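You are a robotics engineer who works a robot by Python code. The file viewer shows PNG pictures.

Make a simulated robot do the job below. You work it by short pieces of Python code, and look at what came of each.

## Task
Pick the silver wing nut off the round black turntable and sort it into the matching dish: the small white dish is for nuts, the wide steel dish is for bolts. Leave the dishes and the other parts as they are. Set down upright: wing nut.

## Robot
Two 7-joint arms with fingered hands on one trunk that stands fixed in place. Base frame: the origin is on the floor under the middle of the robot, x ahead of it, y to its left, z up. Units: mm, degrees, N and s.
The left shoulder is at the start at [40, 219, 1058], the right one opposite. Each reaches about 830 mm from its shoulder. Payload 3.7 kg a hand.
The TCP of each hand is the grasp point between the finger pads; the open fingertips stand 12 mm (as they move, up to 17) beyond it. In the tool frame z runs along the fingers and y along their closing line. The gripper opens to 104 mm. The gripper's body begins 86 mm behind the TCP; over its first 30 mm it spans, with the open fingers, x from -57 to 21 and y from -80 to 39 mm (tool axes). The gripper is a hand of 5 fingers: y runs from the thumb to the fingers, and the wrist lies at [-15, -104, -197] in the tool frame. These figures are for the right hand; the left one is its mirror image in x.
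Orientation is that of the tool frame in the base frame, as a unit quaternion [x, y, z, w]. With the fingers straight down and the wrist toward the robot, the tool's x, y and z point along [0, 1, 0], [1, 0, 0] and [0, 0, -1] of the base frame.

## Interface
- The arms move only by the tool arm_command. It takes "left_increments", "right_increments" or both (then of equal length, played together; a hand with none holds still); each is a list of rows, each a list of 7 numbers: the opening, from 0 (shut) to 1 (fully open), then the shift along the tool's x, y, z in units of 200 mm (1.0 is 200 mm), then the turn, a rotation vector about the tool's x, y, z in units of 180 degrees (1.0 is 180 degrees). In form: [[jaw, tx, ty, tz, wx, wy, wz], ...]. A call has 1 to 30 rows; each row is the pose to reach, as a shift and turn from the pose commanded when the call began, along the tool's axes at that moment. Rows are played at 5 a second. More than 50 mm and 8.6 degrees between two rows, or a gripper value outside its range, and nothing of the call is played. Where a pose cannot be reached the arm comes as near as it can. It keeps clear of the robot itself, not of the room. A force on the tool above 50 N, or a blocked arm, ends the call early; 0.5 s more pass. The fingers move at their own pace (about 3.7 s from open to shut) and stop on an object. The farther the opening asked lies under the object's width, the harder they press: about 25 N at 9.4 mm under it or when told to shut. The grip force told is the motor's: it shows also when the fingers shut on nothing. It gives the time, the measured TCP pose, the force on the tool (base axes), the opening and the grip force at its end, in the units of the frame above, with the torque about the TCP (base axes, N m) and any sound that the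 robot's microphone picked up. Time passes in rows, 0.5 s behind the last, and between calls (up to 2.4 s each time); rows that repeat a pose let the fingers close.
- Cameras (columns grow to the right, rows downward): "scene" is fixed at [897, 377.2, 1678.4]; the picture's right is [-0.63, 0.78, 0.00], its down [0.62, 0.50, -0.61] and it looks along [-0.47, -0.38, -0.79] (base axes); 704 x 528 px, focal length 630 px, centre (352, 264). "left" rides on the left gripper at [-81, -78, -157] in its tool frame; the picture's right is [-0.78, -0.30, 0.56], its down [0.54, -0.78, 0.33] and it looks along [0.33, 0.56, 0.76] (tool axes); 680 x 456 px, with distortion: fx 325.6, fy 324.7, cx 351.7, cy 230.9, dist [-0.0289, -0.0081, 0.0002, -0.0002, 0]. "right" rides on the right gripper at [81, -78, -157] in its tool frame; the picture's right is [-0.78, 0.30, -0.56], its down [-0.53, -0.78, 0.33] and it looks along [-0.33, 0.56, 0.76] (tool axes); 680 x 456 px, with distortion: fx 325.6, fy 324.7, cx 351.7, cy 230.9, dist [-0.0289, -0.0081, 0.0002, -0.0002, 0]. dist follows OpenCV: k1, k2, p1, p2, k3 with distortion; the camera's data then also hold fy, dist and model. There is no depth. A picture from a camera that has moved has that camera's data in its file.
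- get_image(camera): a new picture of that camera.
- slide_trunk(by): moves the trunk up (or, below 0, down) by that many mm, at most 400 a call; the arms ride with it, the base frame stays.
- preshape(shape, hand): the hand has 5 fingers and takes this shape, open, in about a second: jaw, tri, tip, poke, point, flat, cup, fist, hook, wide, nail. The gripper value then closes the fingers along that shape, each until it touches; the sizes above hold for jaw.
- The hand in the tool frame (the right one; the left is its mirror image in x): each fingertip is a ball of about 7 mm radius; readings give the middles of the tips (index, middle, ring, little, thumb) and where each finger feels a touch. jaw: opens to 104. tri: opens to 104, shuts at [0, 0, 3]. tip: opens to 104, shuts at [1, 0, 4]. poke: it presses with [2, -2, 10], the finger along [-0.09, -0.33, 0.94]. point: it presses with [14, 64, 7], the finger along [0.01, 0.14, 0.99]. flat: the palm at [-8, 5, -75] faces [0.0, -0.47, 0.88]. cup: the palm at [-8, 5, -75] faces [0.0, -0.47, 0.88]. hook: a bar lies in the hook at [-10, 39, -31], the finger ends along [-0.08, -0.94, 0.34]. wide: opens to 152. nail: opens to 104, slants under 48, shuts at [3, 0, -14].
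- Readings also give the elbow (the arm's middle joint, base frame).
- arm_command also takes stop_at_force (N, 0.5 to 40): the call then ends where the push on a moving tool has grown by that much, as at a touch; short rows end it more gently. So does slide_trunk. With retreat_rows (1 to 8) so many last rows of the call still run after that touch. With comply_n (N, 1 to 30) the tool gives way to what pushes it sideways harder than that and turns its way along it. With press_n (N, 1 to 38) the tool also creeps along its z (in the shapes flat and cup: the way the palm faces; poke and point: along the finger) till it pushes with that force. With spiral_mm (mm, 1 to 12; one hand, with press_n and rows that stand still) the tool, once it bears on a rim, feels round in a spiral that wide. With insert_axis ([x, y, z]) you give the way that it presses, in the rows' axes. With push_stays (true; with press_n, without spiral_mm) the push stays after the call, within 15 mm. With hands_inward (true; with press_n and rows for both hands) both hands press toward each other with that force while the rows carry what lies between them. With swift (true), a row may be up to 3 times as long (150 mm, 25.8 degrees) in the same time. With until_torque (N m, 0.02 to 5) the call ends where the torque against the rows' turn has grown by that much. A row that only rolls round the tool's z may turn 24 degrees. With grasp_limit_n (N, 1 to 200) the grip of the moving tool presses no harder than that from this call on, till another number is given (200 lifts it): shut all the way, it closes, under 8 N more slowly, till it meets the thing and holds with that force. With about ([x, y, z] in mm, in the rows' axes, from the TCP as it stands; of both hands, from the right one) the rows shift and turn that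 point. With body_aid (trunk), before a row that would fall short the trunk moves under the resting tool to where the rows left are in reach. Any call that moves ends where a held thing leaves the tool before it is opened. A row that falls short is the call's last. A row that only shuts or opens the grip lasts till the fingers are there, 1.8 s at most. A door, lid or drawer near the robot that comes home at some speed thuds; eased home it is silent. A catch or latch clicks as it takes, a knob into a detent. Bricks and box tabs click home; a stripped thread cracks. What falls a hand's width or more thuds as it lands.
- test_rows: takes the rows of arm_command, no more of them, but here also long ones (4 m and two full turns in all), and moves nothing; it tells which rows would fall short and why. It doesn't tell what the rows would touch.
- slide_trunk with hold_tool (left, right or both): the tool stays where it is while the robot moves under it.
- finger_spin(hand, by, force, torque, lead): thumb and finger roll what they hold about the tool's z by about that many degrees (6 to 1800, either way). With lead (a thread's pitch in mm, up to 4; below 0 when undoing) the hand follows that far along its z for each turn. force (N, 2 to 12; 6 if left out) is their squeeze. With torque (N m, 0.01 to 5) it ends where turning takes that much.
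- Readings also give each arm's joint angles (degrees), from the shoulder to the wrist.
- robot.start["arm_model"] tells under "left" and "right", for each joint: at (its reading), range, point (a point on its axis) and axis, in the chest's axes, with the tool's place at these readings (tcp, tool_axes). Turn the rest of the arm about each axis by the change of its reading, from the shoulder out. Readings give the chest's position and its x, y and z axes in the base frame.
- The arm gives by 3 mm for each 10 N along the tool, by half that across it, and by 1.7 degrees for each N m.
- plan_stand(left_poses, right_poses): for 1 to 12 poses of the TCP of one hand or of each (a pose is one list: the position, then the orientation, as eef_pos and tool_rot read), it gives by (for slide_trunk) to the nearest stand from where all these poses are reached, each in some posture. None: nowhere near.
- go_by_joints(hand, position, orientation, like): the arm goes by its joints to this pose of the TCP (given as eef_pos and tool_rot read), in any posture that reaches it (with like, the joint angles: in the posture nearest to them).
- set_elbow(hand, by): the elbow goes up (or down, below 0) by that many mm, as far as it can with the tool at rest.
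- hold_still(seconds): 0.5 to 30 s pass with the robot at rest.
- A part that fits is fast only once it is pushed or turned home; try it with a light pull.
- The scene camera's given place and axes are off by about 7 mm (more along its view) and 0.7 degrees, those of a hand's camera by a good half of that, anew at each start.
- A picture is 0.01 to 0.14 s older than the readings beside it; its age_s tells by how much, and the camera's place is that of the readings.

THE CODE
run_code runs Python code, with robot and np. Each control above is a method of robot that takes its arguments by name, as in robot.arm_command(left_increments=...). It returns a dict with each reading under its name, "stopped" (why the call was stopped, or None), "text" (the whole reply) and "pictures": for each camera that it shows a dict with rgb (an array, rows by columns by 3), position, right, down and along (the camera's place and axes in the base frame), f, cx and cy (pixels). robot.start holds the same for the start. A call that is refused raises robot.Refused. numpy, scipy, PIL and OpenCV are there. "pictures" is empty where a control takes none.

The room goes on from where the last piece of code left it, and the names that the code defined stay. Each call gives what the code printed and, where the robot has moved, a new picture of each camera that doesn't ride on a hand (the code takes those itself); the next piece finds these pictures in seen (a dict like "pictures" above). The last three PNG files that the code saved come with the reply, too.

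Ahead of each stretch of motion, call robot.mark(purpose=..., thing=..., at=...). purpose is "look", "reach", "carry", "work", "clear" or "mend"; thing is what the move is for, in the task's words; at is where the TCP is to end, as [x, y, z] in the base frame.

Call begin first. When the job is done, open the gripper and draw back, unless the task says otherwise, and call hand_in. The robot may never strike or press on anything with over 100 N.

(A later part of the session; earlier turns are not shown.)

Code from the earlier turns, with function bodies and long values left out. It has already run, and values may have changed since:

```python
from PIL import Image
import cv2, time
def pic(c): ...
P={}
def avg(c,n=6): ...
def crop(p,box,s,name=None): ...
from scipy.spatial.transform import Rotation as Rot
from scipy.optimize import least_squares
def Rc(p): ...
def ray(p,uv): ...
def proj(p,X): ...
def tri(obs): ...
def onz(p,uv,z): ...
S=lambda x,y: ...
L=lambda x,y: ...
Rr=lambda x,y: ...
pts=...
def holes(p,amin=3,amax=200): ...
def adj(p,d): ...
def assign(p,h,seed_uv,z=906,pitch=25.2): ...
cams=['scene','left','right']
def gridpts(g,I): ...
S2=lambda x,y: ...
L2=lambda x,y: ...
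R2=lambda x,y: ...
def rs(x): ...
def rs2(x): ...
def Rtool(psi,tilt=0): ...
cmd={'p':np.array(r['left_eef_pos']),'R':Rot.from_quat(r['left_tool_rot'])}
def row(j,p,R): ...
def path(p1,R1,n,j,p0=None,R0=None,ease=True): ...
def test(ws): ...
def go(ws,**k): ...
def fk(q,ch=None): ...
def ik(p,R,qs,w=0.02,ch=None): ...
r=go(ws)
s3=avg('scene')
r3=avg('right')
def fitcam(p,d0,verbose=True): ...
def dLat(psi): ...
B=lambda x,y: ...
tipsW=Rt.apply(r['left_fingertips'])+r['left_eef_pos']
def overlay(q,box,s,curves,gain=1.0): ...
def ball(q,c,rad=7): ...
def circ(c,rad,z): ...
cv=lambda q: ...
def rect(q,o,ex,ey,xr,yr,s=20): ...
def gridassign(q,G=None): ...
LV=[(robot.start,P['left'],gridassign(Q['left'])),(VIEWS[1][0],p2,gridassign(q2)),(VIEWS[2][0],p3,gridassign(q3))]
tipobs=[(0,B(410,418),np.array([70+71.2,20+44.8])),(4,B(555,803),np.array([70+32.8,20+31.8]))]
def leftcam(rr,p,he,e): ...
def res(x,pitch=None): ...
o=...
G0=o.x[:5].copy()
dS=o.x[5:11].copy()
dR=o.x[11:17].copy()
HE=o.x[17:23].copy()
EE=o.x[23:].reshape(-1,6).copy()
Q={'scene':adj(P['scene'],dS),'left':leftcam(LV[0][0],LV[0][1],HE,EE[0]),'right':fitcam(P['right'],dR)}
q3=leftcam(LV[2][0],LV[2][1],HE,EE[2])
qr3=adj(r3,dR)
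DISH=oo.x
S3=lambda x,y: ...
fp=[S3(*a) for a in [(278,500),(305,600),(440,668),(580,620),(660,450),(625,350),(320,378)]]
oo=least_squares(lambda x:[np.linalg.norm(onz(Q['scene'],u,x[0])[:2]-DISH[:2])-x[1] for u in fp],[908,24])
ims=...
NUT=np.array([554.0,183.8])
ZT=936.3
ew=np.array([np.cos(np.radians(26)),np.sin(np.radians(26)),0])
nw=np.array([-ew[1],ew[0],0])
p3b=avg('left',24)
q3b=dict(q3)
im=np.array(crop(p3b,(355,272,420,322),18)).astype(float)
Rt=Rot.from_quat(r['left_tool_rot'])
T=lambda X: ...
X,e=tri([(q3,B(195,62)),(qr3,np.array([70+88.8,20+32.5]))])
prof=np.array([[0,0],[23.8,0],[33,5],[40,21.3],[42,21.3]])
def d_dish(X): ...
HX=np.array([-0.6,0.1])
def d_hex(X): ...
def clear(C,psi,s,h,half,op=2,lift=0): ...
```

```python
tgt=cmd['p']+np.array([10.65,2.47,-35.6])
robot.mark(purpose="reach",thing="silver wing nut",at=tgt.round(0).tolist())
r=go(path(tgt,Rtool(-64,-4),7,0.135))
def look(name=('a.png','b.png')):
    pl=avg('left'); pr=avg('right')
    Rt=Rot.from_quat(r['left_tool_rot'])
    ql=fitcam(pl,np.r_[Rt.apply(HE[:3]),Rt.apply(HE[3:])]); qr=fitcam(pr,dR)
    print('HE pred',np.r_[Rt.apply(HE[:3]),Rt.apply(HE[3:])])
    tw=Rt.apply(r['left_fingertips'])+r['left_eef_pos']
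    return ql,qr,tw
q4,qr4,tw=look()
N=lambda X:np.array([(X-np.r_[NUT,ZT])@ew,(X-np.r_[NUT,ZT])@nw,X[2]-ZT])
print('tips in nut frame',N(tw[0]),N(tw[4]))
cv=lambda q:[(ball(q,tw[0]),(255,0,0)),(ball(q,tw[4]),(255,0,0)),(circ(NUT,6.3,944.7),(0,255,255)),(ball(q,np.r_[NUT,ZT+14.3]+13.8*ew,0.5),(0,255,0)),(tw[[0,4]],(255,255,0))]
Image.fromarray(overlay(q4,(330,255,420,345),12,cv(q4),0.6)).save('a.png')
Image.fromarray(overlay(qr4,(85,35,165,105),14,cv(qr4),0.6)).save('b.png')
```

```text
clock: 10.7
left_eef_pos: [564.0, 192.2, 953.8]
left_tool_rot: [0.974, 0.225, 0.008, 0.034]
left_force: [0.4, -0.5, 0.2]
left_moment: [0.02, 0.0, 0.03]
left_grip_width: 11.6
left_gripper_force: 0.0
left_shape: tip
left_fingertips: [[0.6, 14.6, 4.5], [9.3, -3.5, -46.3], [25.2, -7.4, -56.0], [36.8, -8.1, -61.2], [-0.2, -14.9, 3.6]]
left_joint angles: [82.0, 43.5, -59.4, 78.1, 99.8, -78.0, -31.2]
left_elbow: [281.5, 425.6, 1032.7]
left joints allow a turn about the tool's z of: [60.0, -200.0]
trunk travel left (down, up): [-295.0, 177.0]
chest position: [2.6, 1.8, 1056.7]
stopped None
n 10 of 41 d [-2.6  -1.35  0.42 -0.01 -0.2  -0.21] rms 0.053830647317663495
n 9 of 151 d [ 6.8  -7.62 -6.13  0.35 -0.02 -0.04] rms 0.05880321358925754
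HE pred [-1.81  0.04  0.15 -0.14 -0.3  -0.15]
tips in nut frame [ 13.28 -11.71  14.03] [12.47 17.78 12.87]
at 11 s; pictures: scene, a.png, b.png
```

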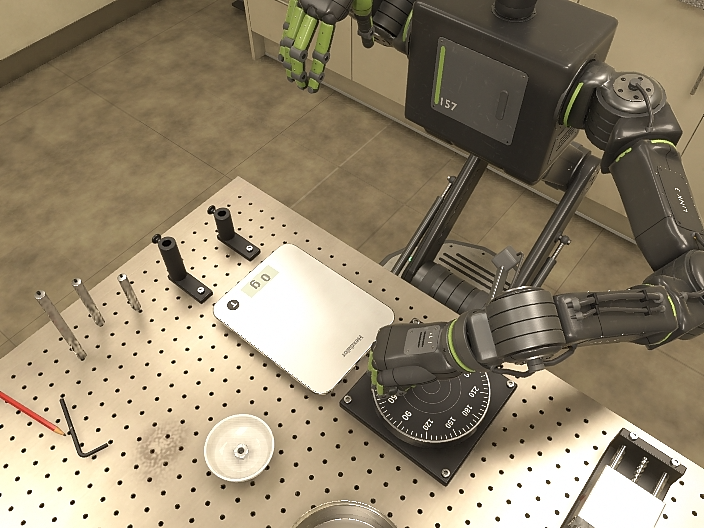

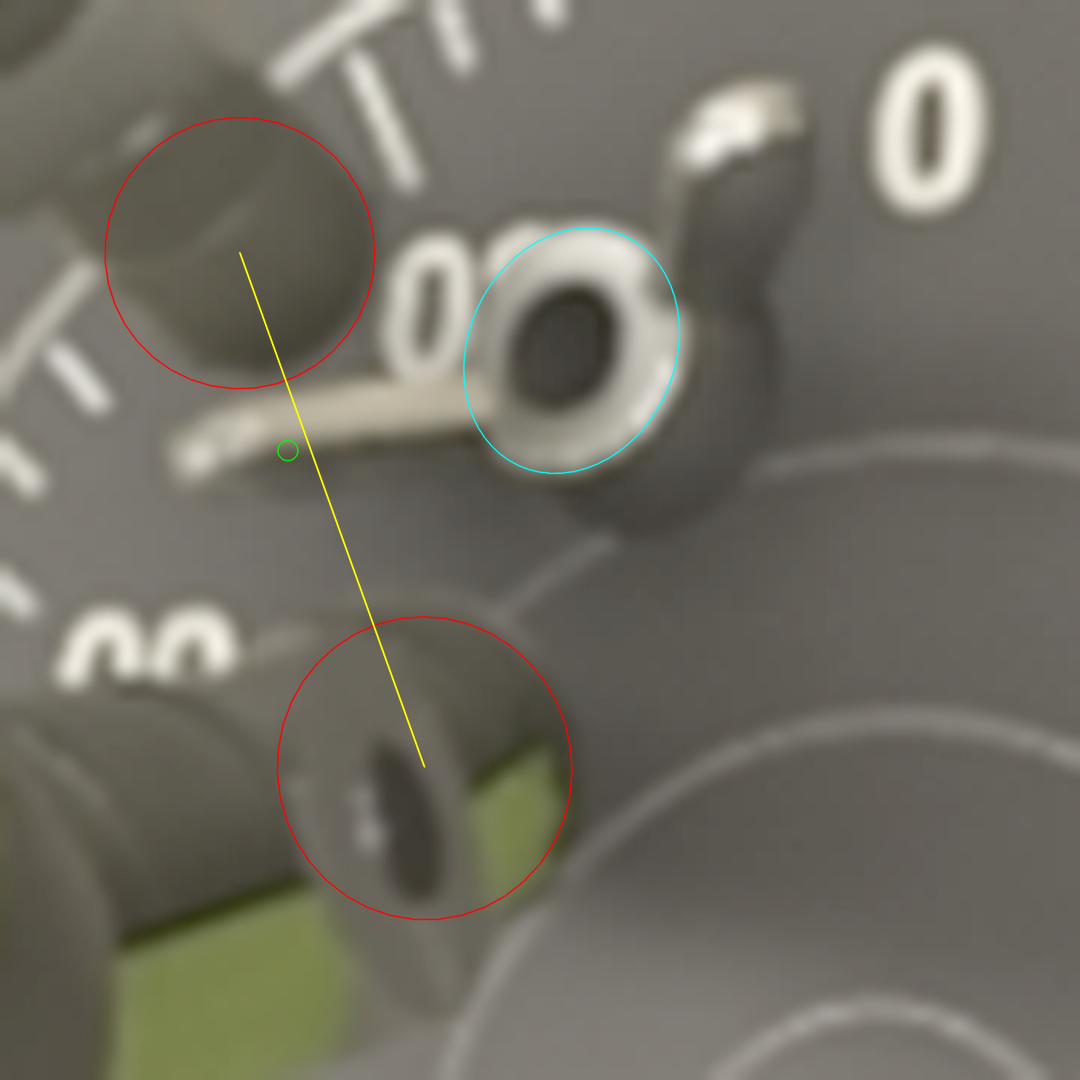

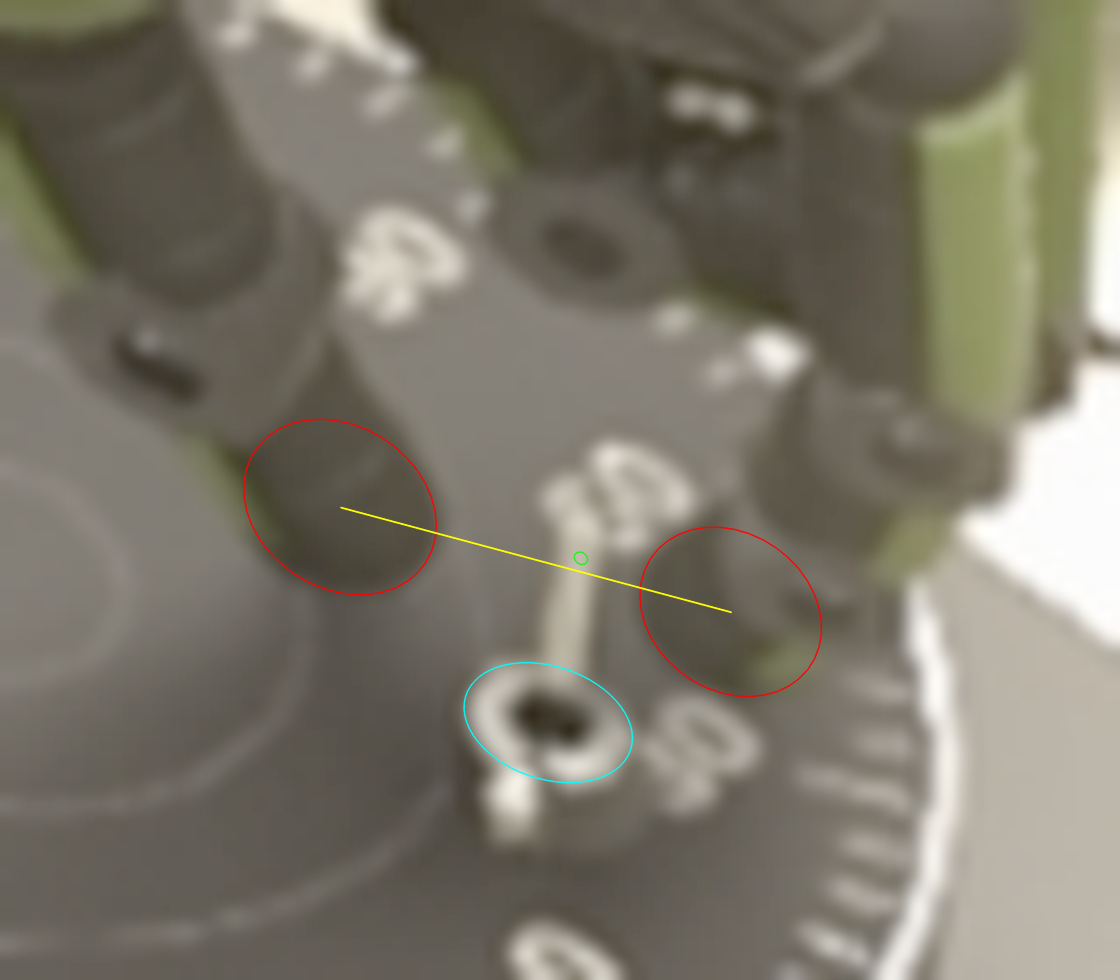

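```python
def fitcam(p,d0,verbose=True):
    h=holes(p,amax=300); d=np.array(d0,float)
    for tol in (0.3,0.15,0.08):
        q=adj(p,d); X=np.array([onz(q,u,G0[2])[:2] for u in h]); a=np.radians(G0[3]); R2_=np.array([[np.cos(a),-np.sin(a)],[np.sin(a),np.cos(a)]])
        G=(X-G0[:2])@R2_/G0[4]; I=np.round(G); ok=(np.abs(G-I).max(1)<tol)&(I[:,0]>=0)&(np.linalg.norm(G,axis=1)<24)
        f=lambda d:np.r_[((proj(adj(p,d),gridpts(G0,I[ok]))-h[ok])/0.3).ravel(),(d[:3]-d0[:3])/1.5,(d[3:]-d0[3:])/0.3]
        o=least_squares(f,d,loss='soft_l1'); d=o.x
    if verbose: print('n',ok.sum(),'of',len(h),'d',d,'rms',np.std(o.fun[:-6])*0.3)
    return adj(p,d)
q4,qr4,tw=look()
pl,rr=pic('left'); print({k:v for k,v in rr.items() if k!='pictures'}); Rt=Rot.from_quat(r['left_tool_rot']); print(pl['position'],Rt.inv().apply(pl['position']-r['left_eef_pos']))
print('nut',tri([(q4,np.array([330+566/12,255+349/12])),(qr4,np.array([85+551/14,35+720/14]))]))
for nm,ul,ur in [('index',(243,245),(731,604)),('thumb',(422,758),(342,503))]:
    X,e=tri([(q4,np.array([330,255])+np.array(ul)/12),(qr4,np.array([85,35])+np.array(ur)/14)]); print(nm,N(X),e)
q4b=dict(q4); q4b['rgb']=avg('left',24)['rgb']
im=rect(q4b,np.r_[NUT,ZT]+1.4*nw,ew,np.array([0,0,1.]),(-25,25),(-4,24),s=24).astype(float)
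im=np.clip((im-25)*255/60,0,255).astype(np.uint8).copy()
for x in range(-20,21,5):
    for z in range(0,21,5): cv2.circle(im,((x+25)*24,(24-z)*24),2,(255,0,0),-1)
Image.fromarray(im).save('a.png')
```

```text
n 32 of 41 d [-2.94 -0.93  0.14 -0.12 -0.29 -0.23] rms 0.1354509564120098
n 136 of 149 d [ 6.75 -7.38 -6.16  0.34 -0.01 -0.1 ] rms 0.1688068775416002
HE pred [-1.81  0.04  0.15 -0.14 -0.3  -0.15]
{'stopped': None, 'text': 'taken', 'taken': ''}
[ 453.   235.9 1105.6] [ -80.54  -77.15 -157.59]
nut (array([554.35, 183.76, 944.44]), [array([-0.1, -0. ]), array([-0. ,  0.1])])
index [ 12.89 -11.65  14.77] [array([-0.6, -0.1]), array([-0.2,  0.3])]
thumb [12.27 17.6  13.33] [array([-0.3, -0. ]), array([-0.1,  0.1])]
at 11 s; pictures: a.png
```

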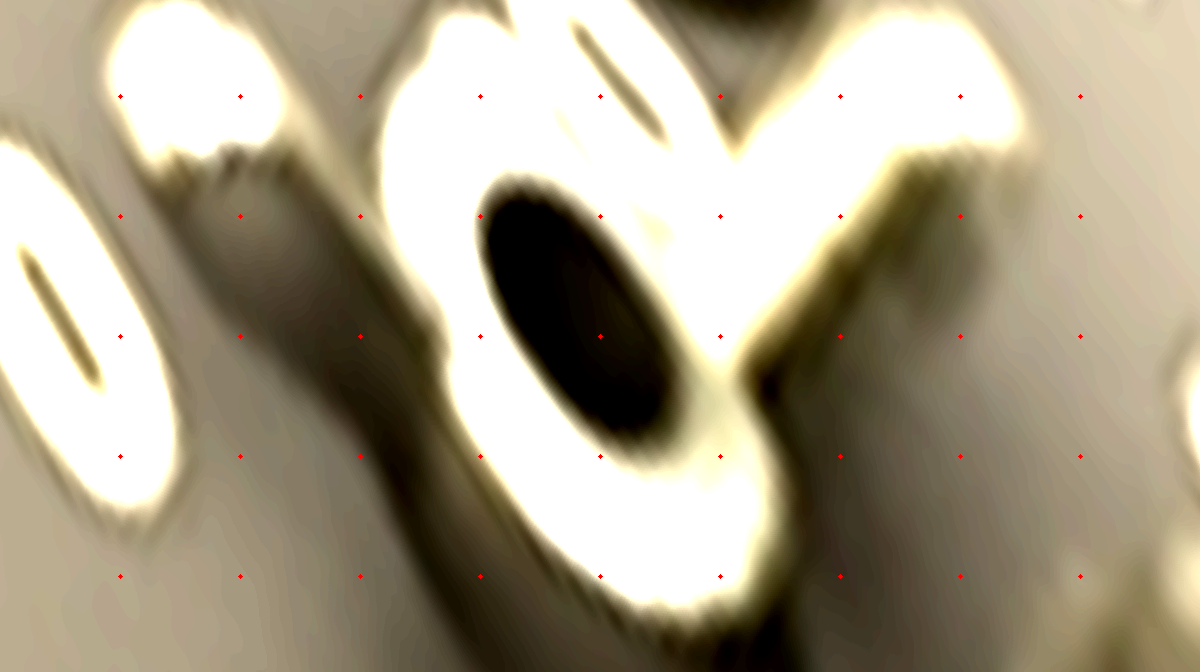

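```python
tgt=cmd['p']+1.2*ew-2.4*nw
Rg=Rtool(-64,-4)
r=go([(0.135,tgt,Rg),(0.0,tgt,Rg),(0.0,tgt,Rg),(0.0,tgt,Rg)],grasp_limit_n=12)
q5,qr5,tw=look()
print('tips in nut frame',N(tw[0]),N(tw[4]))
Image.fromarray(overlay(q5,(330,255,420,345),12,cv(q5),0.6)).save('a.png')
Image.fromarray(overlay(qr5,(85,35,165,105),14,cv(qr5),0.6)).save('b.png')
```

```text
clock: 12.1
left_eef_pos: [567.9, 189.8, 954.8]
left_tool_rot: [0.974, 0.225, 0.009, 0.033]
left_force: [-0.8, 0.0, 0.2]
left_mean force: [0.05, 0.0, 0.22]
left_moment: [0.0, -0.02, 0.03]
left_grip_width: 0.0
left_gripper_force: 11.6
left_shape: tip
left_fingertips: [[-0.2, 5.9, 3.8], [8.3, -3.8, -52.8], [23.5, -7.7, -59.7], [35.6, -7.5, -66.3], [1.1, -7.6, 2.8]]
left_touch: [[-1.6, 1.1, 3.7], -, -, -, [0.2, -1.4, 3.1]]
left_joint angles: [82.2, 42.8, -59.4, 77.4, 99.6, -78.0, -31.3]
left_elbow: [283.7, 421.5, 1034.9]
left joints allow a turn about the tool's z of: [60.0, -190.0]
trunk travel left (down, up): [-295.0, 177.0]
chest position: [2.7, 1.7, 1056.7]
stopped None
n 28 of 35 d [-3.25 -1.33  0.7  -0.2  -0.39 -0.13] rms 0.14217918048265388
n 138 of 152 d [ 6.74 -7.46 -6.13  0.34 -0.01 -0.1 ] rms 0.16637014609548992
HE pred [-1.81  0.04  0.14 -0.14 -0.3  -0.15]
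tips in nut frame [14.93 -6.85 15.11] [16.23  6.69 15.19]
at 12 s; pictures: scene, a.png, b.png
```

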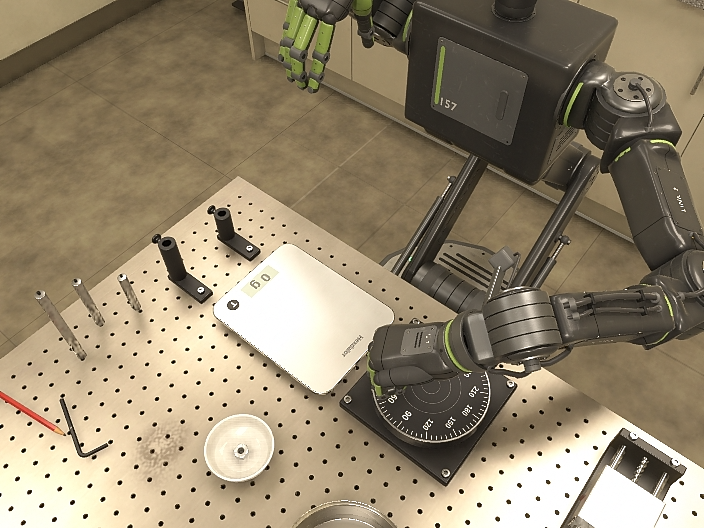

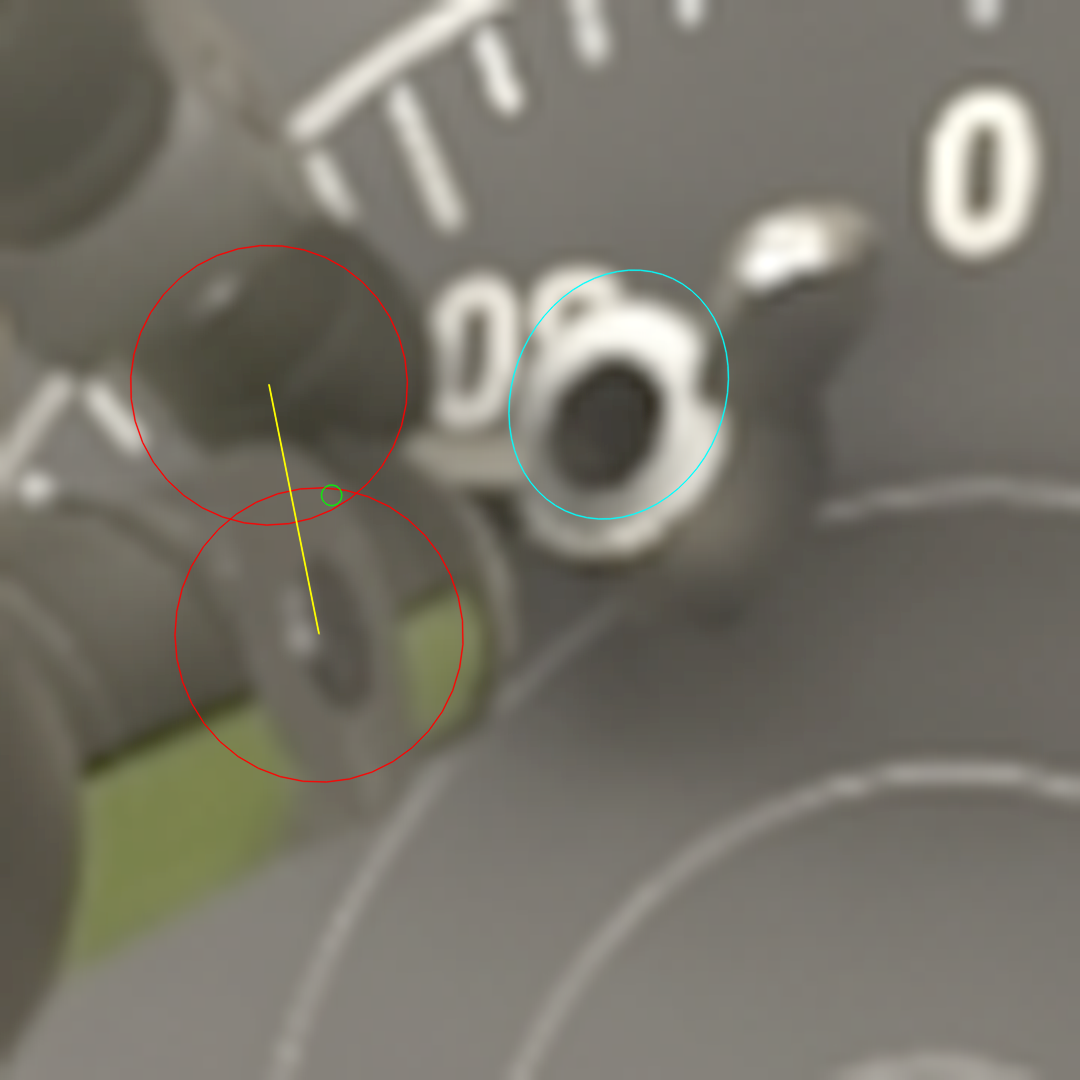

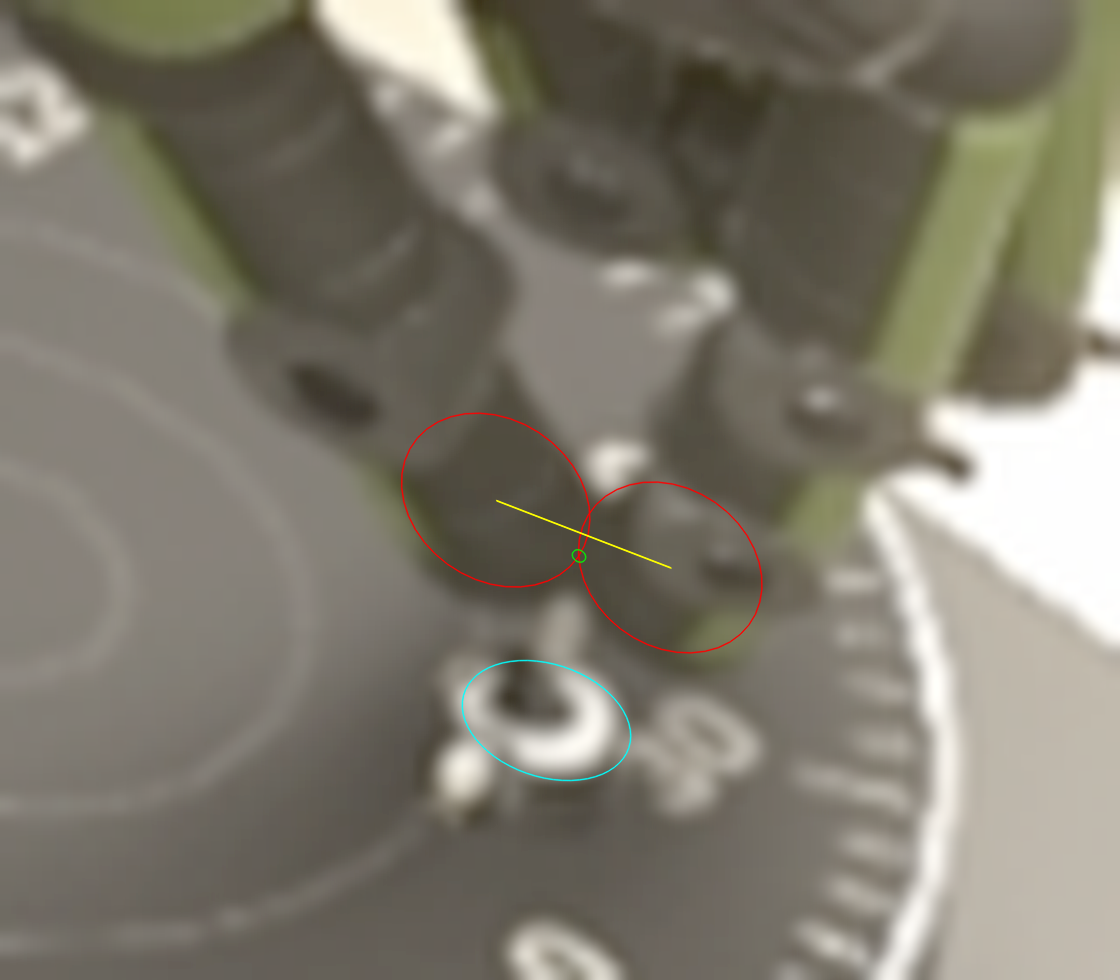

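```python
robot.mark(purpose="carry",thing="silver wing nut",at=[738,95,930])
r=go(path(cmd['p']+[0,0,24],Rg,4,0.0))
q6,qr6,tw=look()
Image.fromarray(overlay(q6,(330,255,420,345),12,[],0.6)).save('a.png')
Image.fromarray(overlay(qr6,(75,20,155,90),14,[],0.6)).save('b.png')
```

```text
clock: 13.4
left_eef_pos: [565.4, 189.7, 978.3]
left_tool_rot: [0.974, 0.225, 0.009, 0.033]
left_force: [0.0, -0.7, 0.0]
left_moment: [-0.01, 0.02, 0.01]
left_grip_width: 0.0
left_gripper_force: 12.3
left_shape: tip
left_fingertips: [[-3.6, -4.9, 0.1], [9.3, -1.6, -56.9], [25.1, -4.9, -64.1], [37.0, -6.2, -69.3], [8.0, 4.5, -0.8]]
left_touch: [[0.6, -0.2, 0.2], -, -, -, [3.7, 1.6, -2.9]]
left_joint angles: [84.8, 41.8, -58.7, 75.8, 100.0, -80.6, -30.5]
left_elbow: [287.5, 418.7, 1048.6]
left joints allow a turn about the tool's z of: [60.0, -190.0]
trunk travel left (down, up): [-295.0, 177.0]
chest position: [2.7, 1.7, 1056.7]
stopped None
code4:16: RuntimeWarning: invalid value encountered in scalar divide
  out.append([(wgt*xx).sum()/wgt.sum()+.5,(wgt*yy).sum()/wgt.sum()+.5])
n 47 of 60 d [-2.98 -0.35  1.36 -0.16 -0.35 -0.22] rms 0.1451940319410265
n 139 of 155 d [ 6.72 -7.42 -6.12  0.34 -0.01 -0.1 ] rms 0.1733569712598738
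HE pred [-1.81  0.04  0.14 -0.14 -0.3  -0.15]
at 13 s; pictures: scene, a.png, b.png
```

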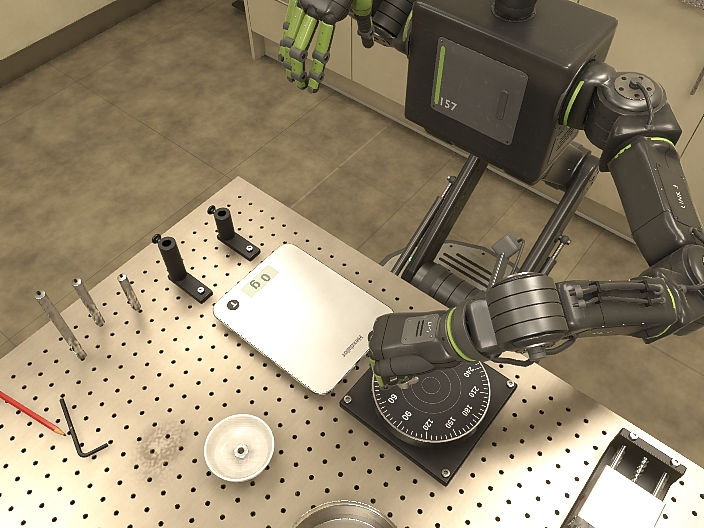

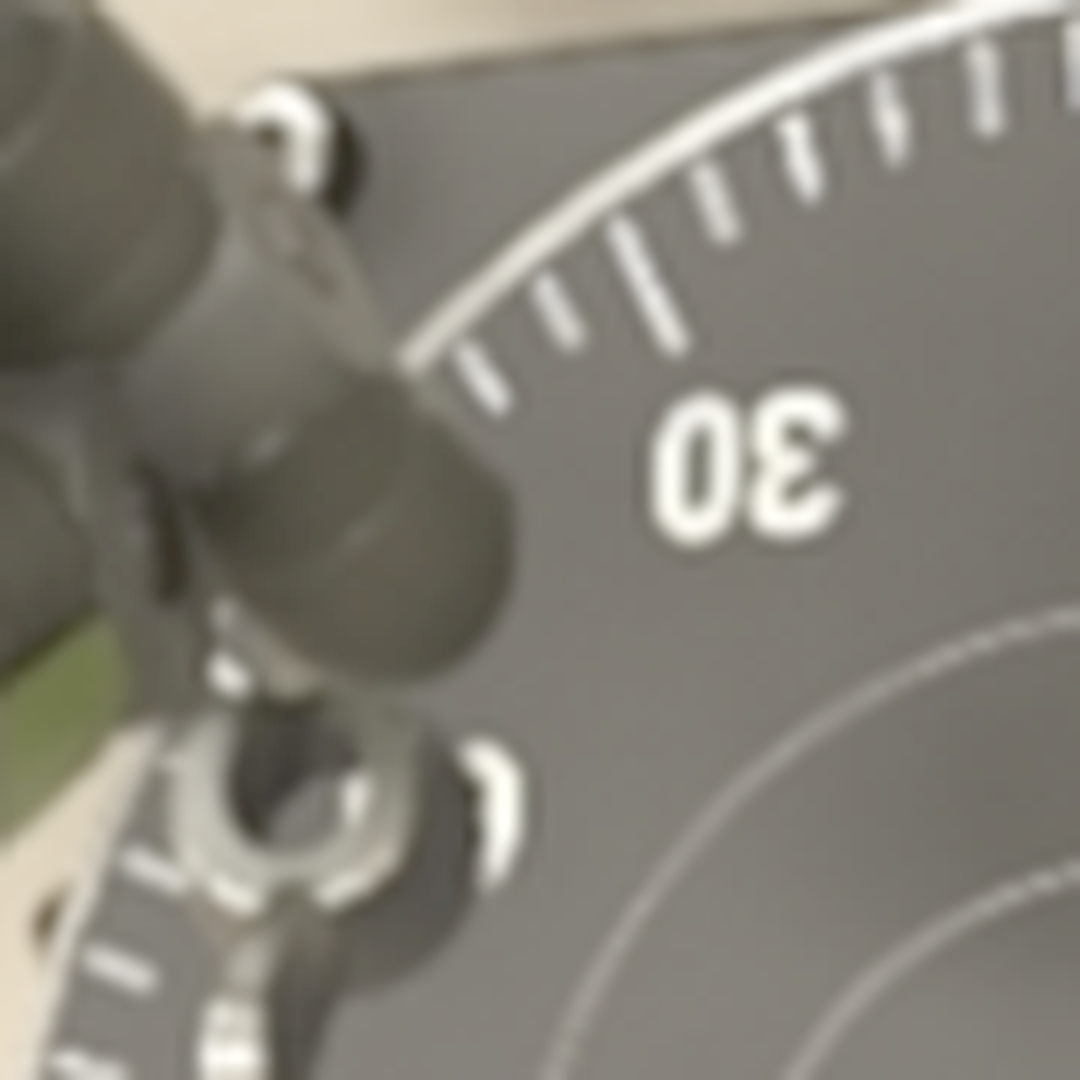

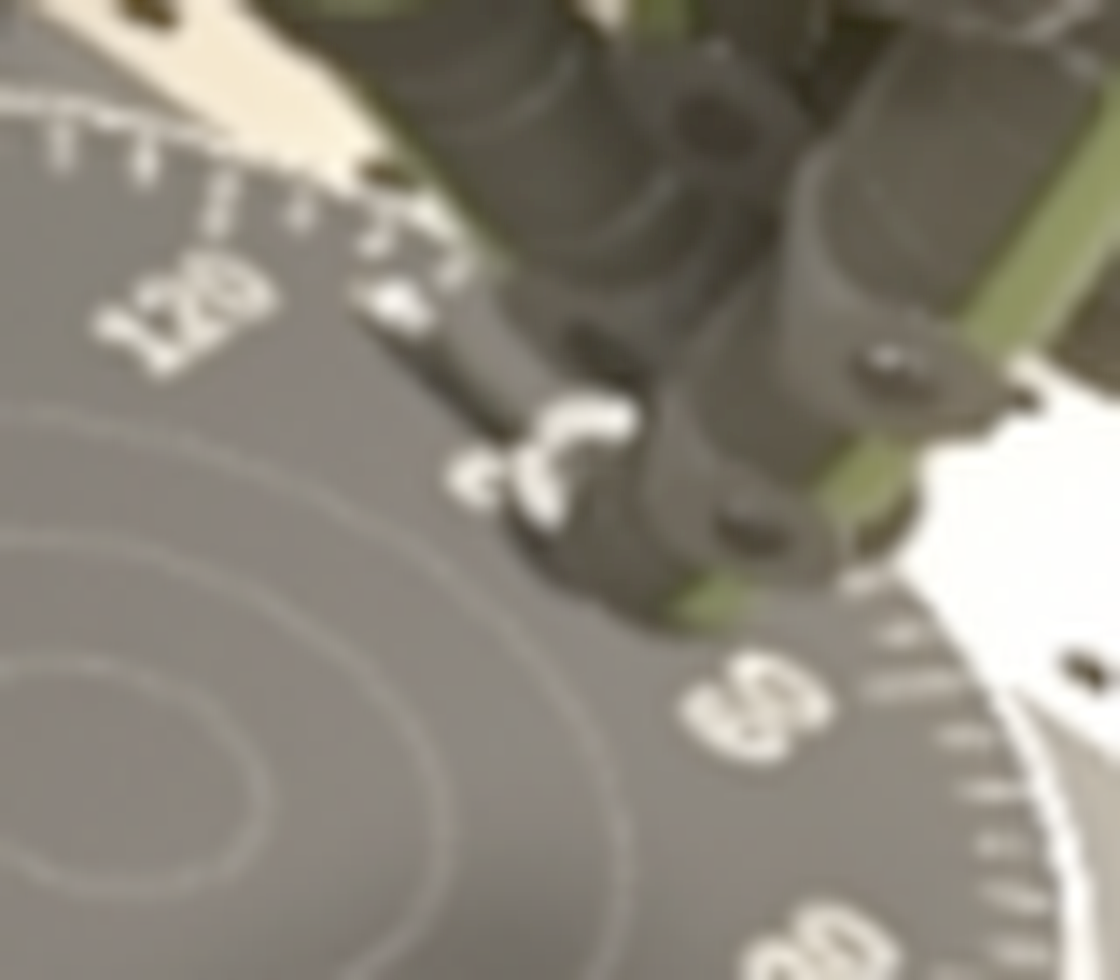

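```python
q6,qr6,tw=look(); s6=adj(avg('scene',12),dS); q6['rgb']=avg('left',16)['rgb']
cv=lambda q:[(ball(q,tw[0]),(255,0,0)),(ball(q,tw[4]),(0,0,255))]
Image.fromarray(overlay(q6,(305,275,395,365),12,cv(q6),0.6)).save('a.png')
Image.fromarray(overlay(qr6,(85,20,155,80),16,cv(qr6),0.6)).save('b.png')
Image.fromarray(overlay(s6,(365,355,435,410),16,cv(s6),0.7)).save('c.png')
print(tw)
```

```text
n 46 of 59 d [-2.97 -0.36  1.37 -0.15 -0.35 -0.22] rms 0.14525736965867714
n 141 of 156 d [ 6.71 -7.41 -6.11  0.34 -0.01 -0.1 ] rms 0.167579175907312
HE pred [-1.81  0.04  0.14 -0.14 -0.3  -0.15]
[[ 560.02  192.51  977.86]
 [ 571.22  198.64 1034.98]
 [ 583.74  208.96 1041.98]
 [ 593.69  215.66 1047.11]
 [ 574.53  189.22  979.43]]
at 13 s; pictures: a.png, b.png, c.png
```

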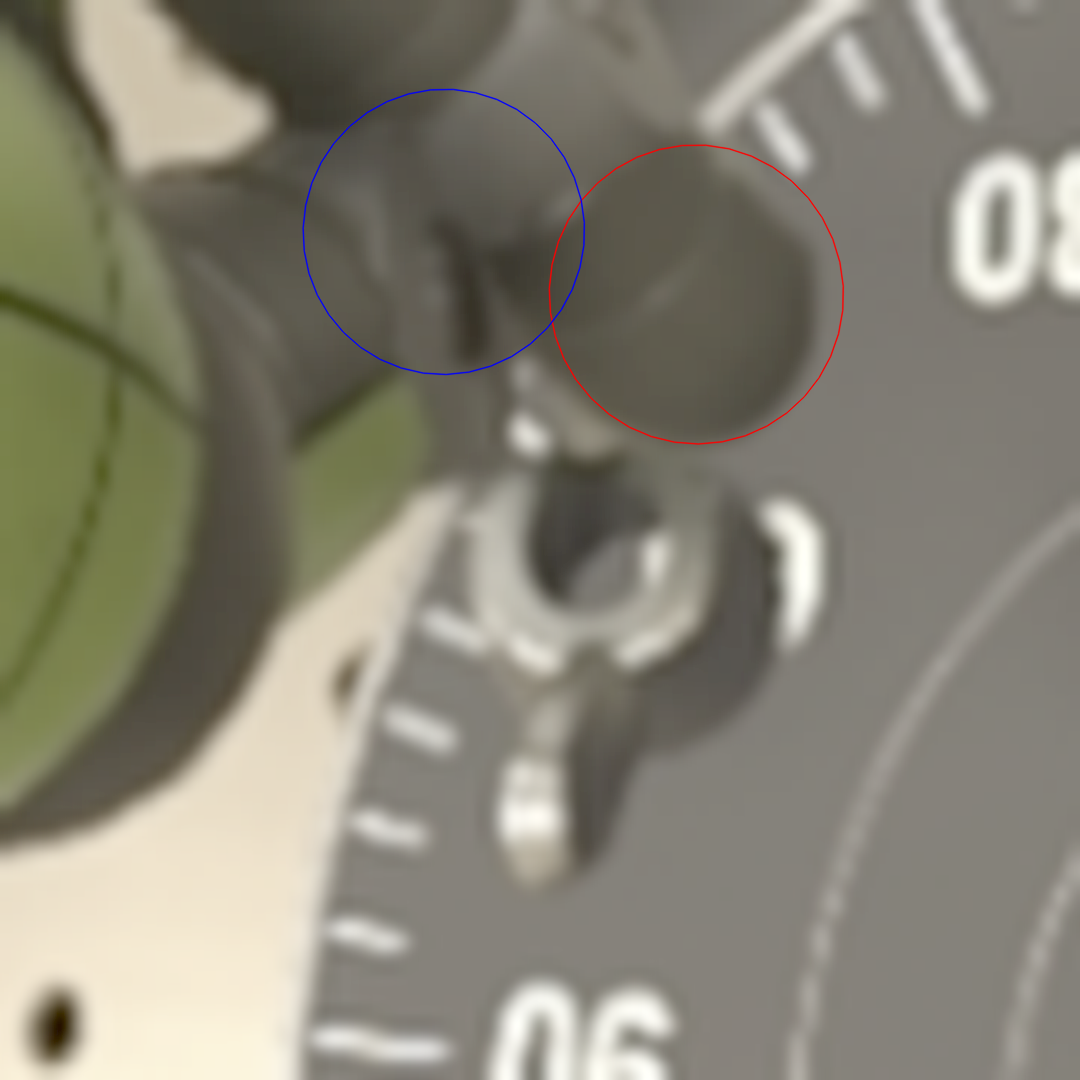

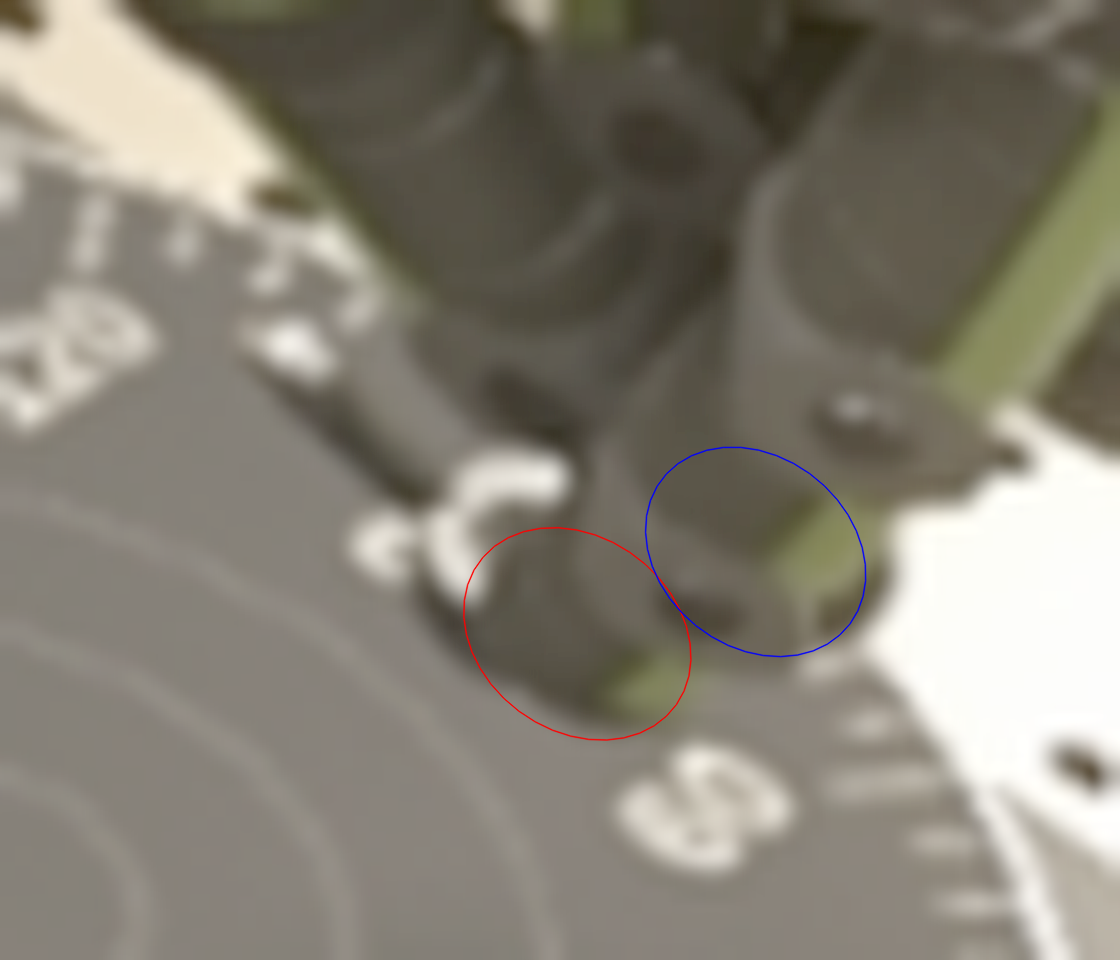

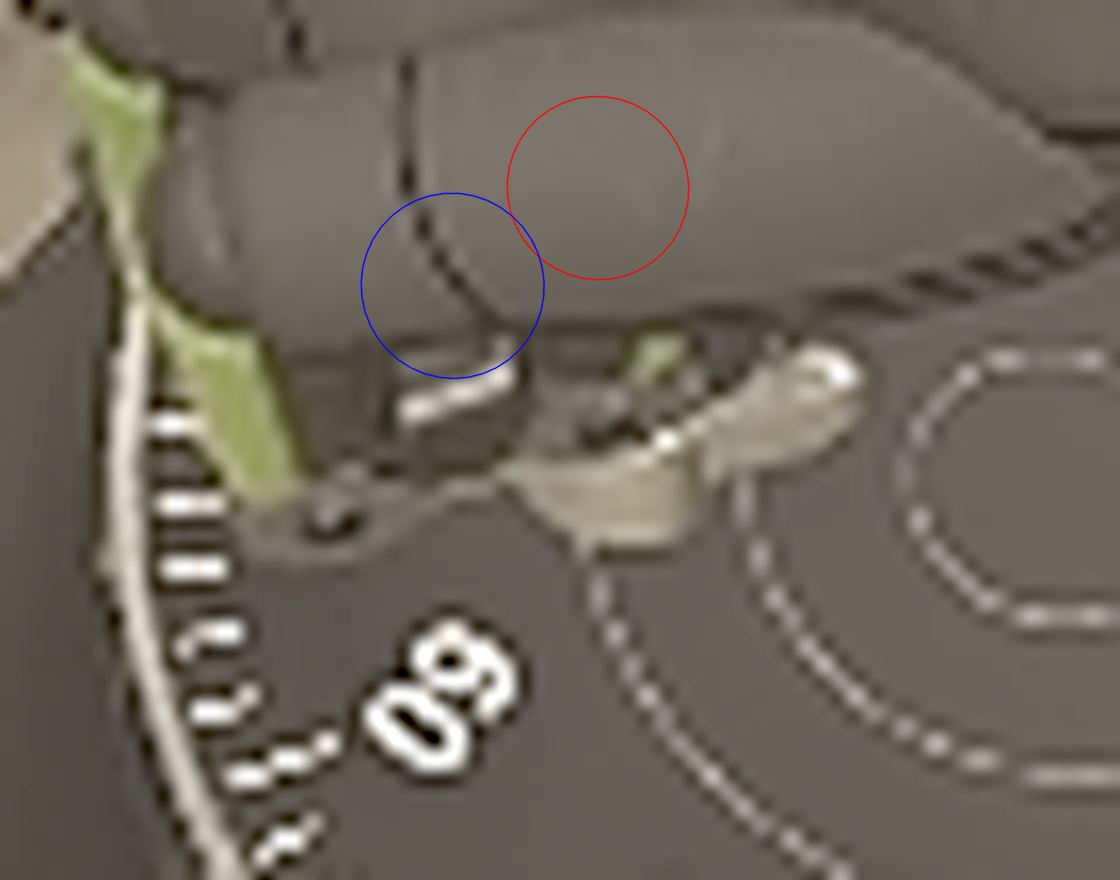

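```python
A_=lambda x,y:np.array([305+x/12,275+y/12]);B_=lambda x,y:np.array([85+x/16,20+y/16]);C_=lambda x,y:np.array([365+x/16,355+y/16])
c,e=tri([(q6,A_(595,540)),(qr6,B_(530,533))]);print(c,e)
w,e=tri([(q6,A_(532,815)),(qr6,B_(295,348)),(s6,C_(832,365))]);print(w,e,np.linalg.norm(w-c))
wingpoly=np.array([[6,8.4],[12.5,16.5],[15.5,17.5],[18,15.8],[17,12.5],[14.5,9.5],[7,3.5]])
def nutmodel(p,R):
    t=np.linspace(0,2*np.pi,40); C=lambda rad,z:np.c_[rad*np.cos(t),rad*np.sin(t),np.full(40,z)]
    cs=[(C(6.3,8.4),(0,255,255)),(C(3.3,8.4),(0,255,255)),(C(7.2,0),(0,255,0)),(C(3.3,0),(0,255,0))]
    for sg in (1,-1):
        for y in (-1.3,1.3): cs.append((np.c_[sg*wingpoly[:,0],np.full(7,y),wingpoly[:,1]],(255,255,0)))
    return [(R.apply(X)+p,col) for X,col in cs]
def dcurve(q,X,u):
    U=proj(q,X); a,b=U[:-1],U[1:]; t=np.clip(((u-a)*(b-a)).sum(1)/((b-a)**2).sum(1),0,1); return np.linalg.norm(u-a-t[:,None]*(b-a),axis=1).min()
def f(x):
    R=Rot.from_rotvec(x[3:]); p=x[:3]; top=R.apply([0,0,8.4])+p; wt=R.apply([15.6,0,17.2])+p; m=nutmodel(p,R)
    return np.r_[proj(q6,top)-A_(595,540),proj(qr6,top)-B_(530,533),proj(q6,wt)-A_(532,815),proj(qr6,wt)-B_(295,348),proj(s6,wt)-C_(832,365),
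      [dcurve(q6,m[2][0],A_(*u)) for u in [(785,600),(750,710),(670,755),(760,510)]],[dcurve(s6,m[2][0],C_(*u)) for u in [(620,548),(680,540),(560,525)]],[dcurve(q6,m[3][0],A_(*u)) for u in [(572,590),(600,548)]]]
oo=least_squares(f,np.r_[c-[0,0,8],0,0,1.6]); pn,Rn=oo.x[:3],Rot.from_rotvec(oo.x[3:]); print(pn,Rn.as_matrix().T,np.degrees(np.arccos(Rn.apply([0,0,1])[2])),oo.fun)
Image.fromarray(overlay(q6,(305,275,395,365),12,nutmodel(pn,Rn),0.6)).save('a.png')
Image.fromarray(overlay(qr6,(85,20,155,80),16,nutmodel(pn,Rn),0.6)).save('b.png')
Image.fromarray(overlay(s6,(365,355,435,410),16,nutmodel(pn,Rn),0.7)).save('c.png')
print('tips in nut',Rn.inv().apply(tw[[0,4]]-pn))
Rt=Rot.from_quat(r['left_tool_rot']); print('nut in tool',Rt.inv().apply(pn-r['left_eef_pos']),(Rt.inv()*Rn).as_matrix().T)
```

```text
[569.19 202.97 972.04] [array([-0.7, -0.1]), array([-0.2,  0.3])]
[563.26 216.63 982.12] [array([-0. , -0.9]), array([-0.4, -0.1]), array([0. , 0.2])] 17.98540792234982
[571.85 204.78 963.1 ] [[-0.19  0.97  0.13]
 [-0.94 -0.14 -0.32]
 [-0.3  -0.18  0.94]] 20.405959426777805 [ 0.08  0.72 -0.38  0.72  0.14 -0.28 -0.21  0.12 -0.13  0.97  0.5   1.3
  1.01  0.94  0.62  0.6   0.49  0.96  1.12]
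tips in nut [[ -7.83   7.98  19.57]
 [-13.56  -5.65  17.32]]
nut in tool [ 12.37 -11.74  14.46] [[ 0.26 -0.95 -0.19]
 [-0.9  -0.31  0.3 ]
 [-0.34  0.1  -0.93]]
at 13 s; pictures: a.png, b.png, c.png
```

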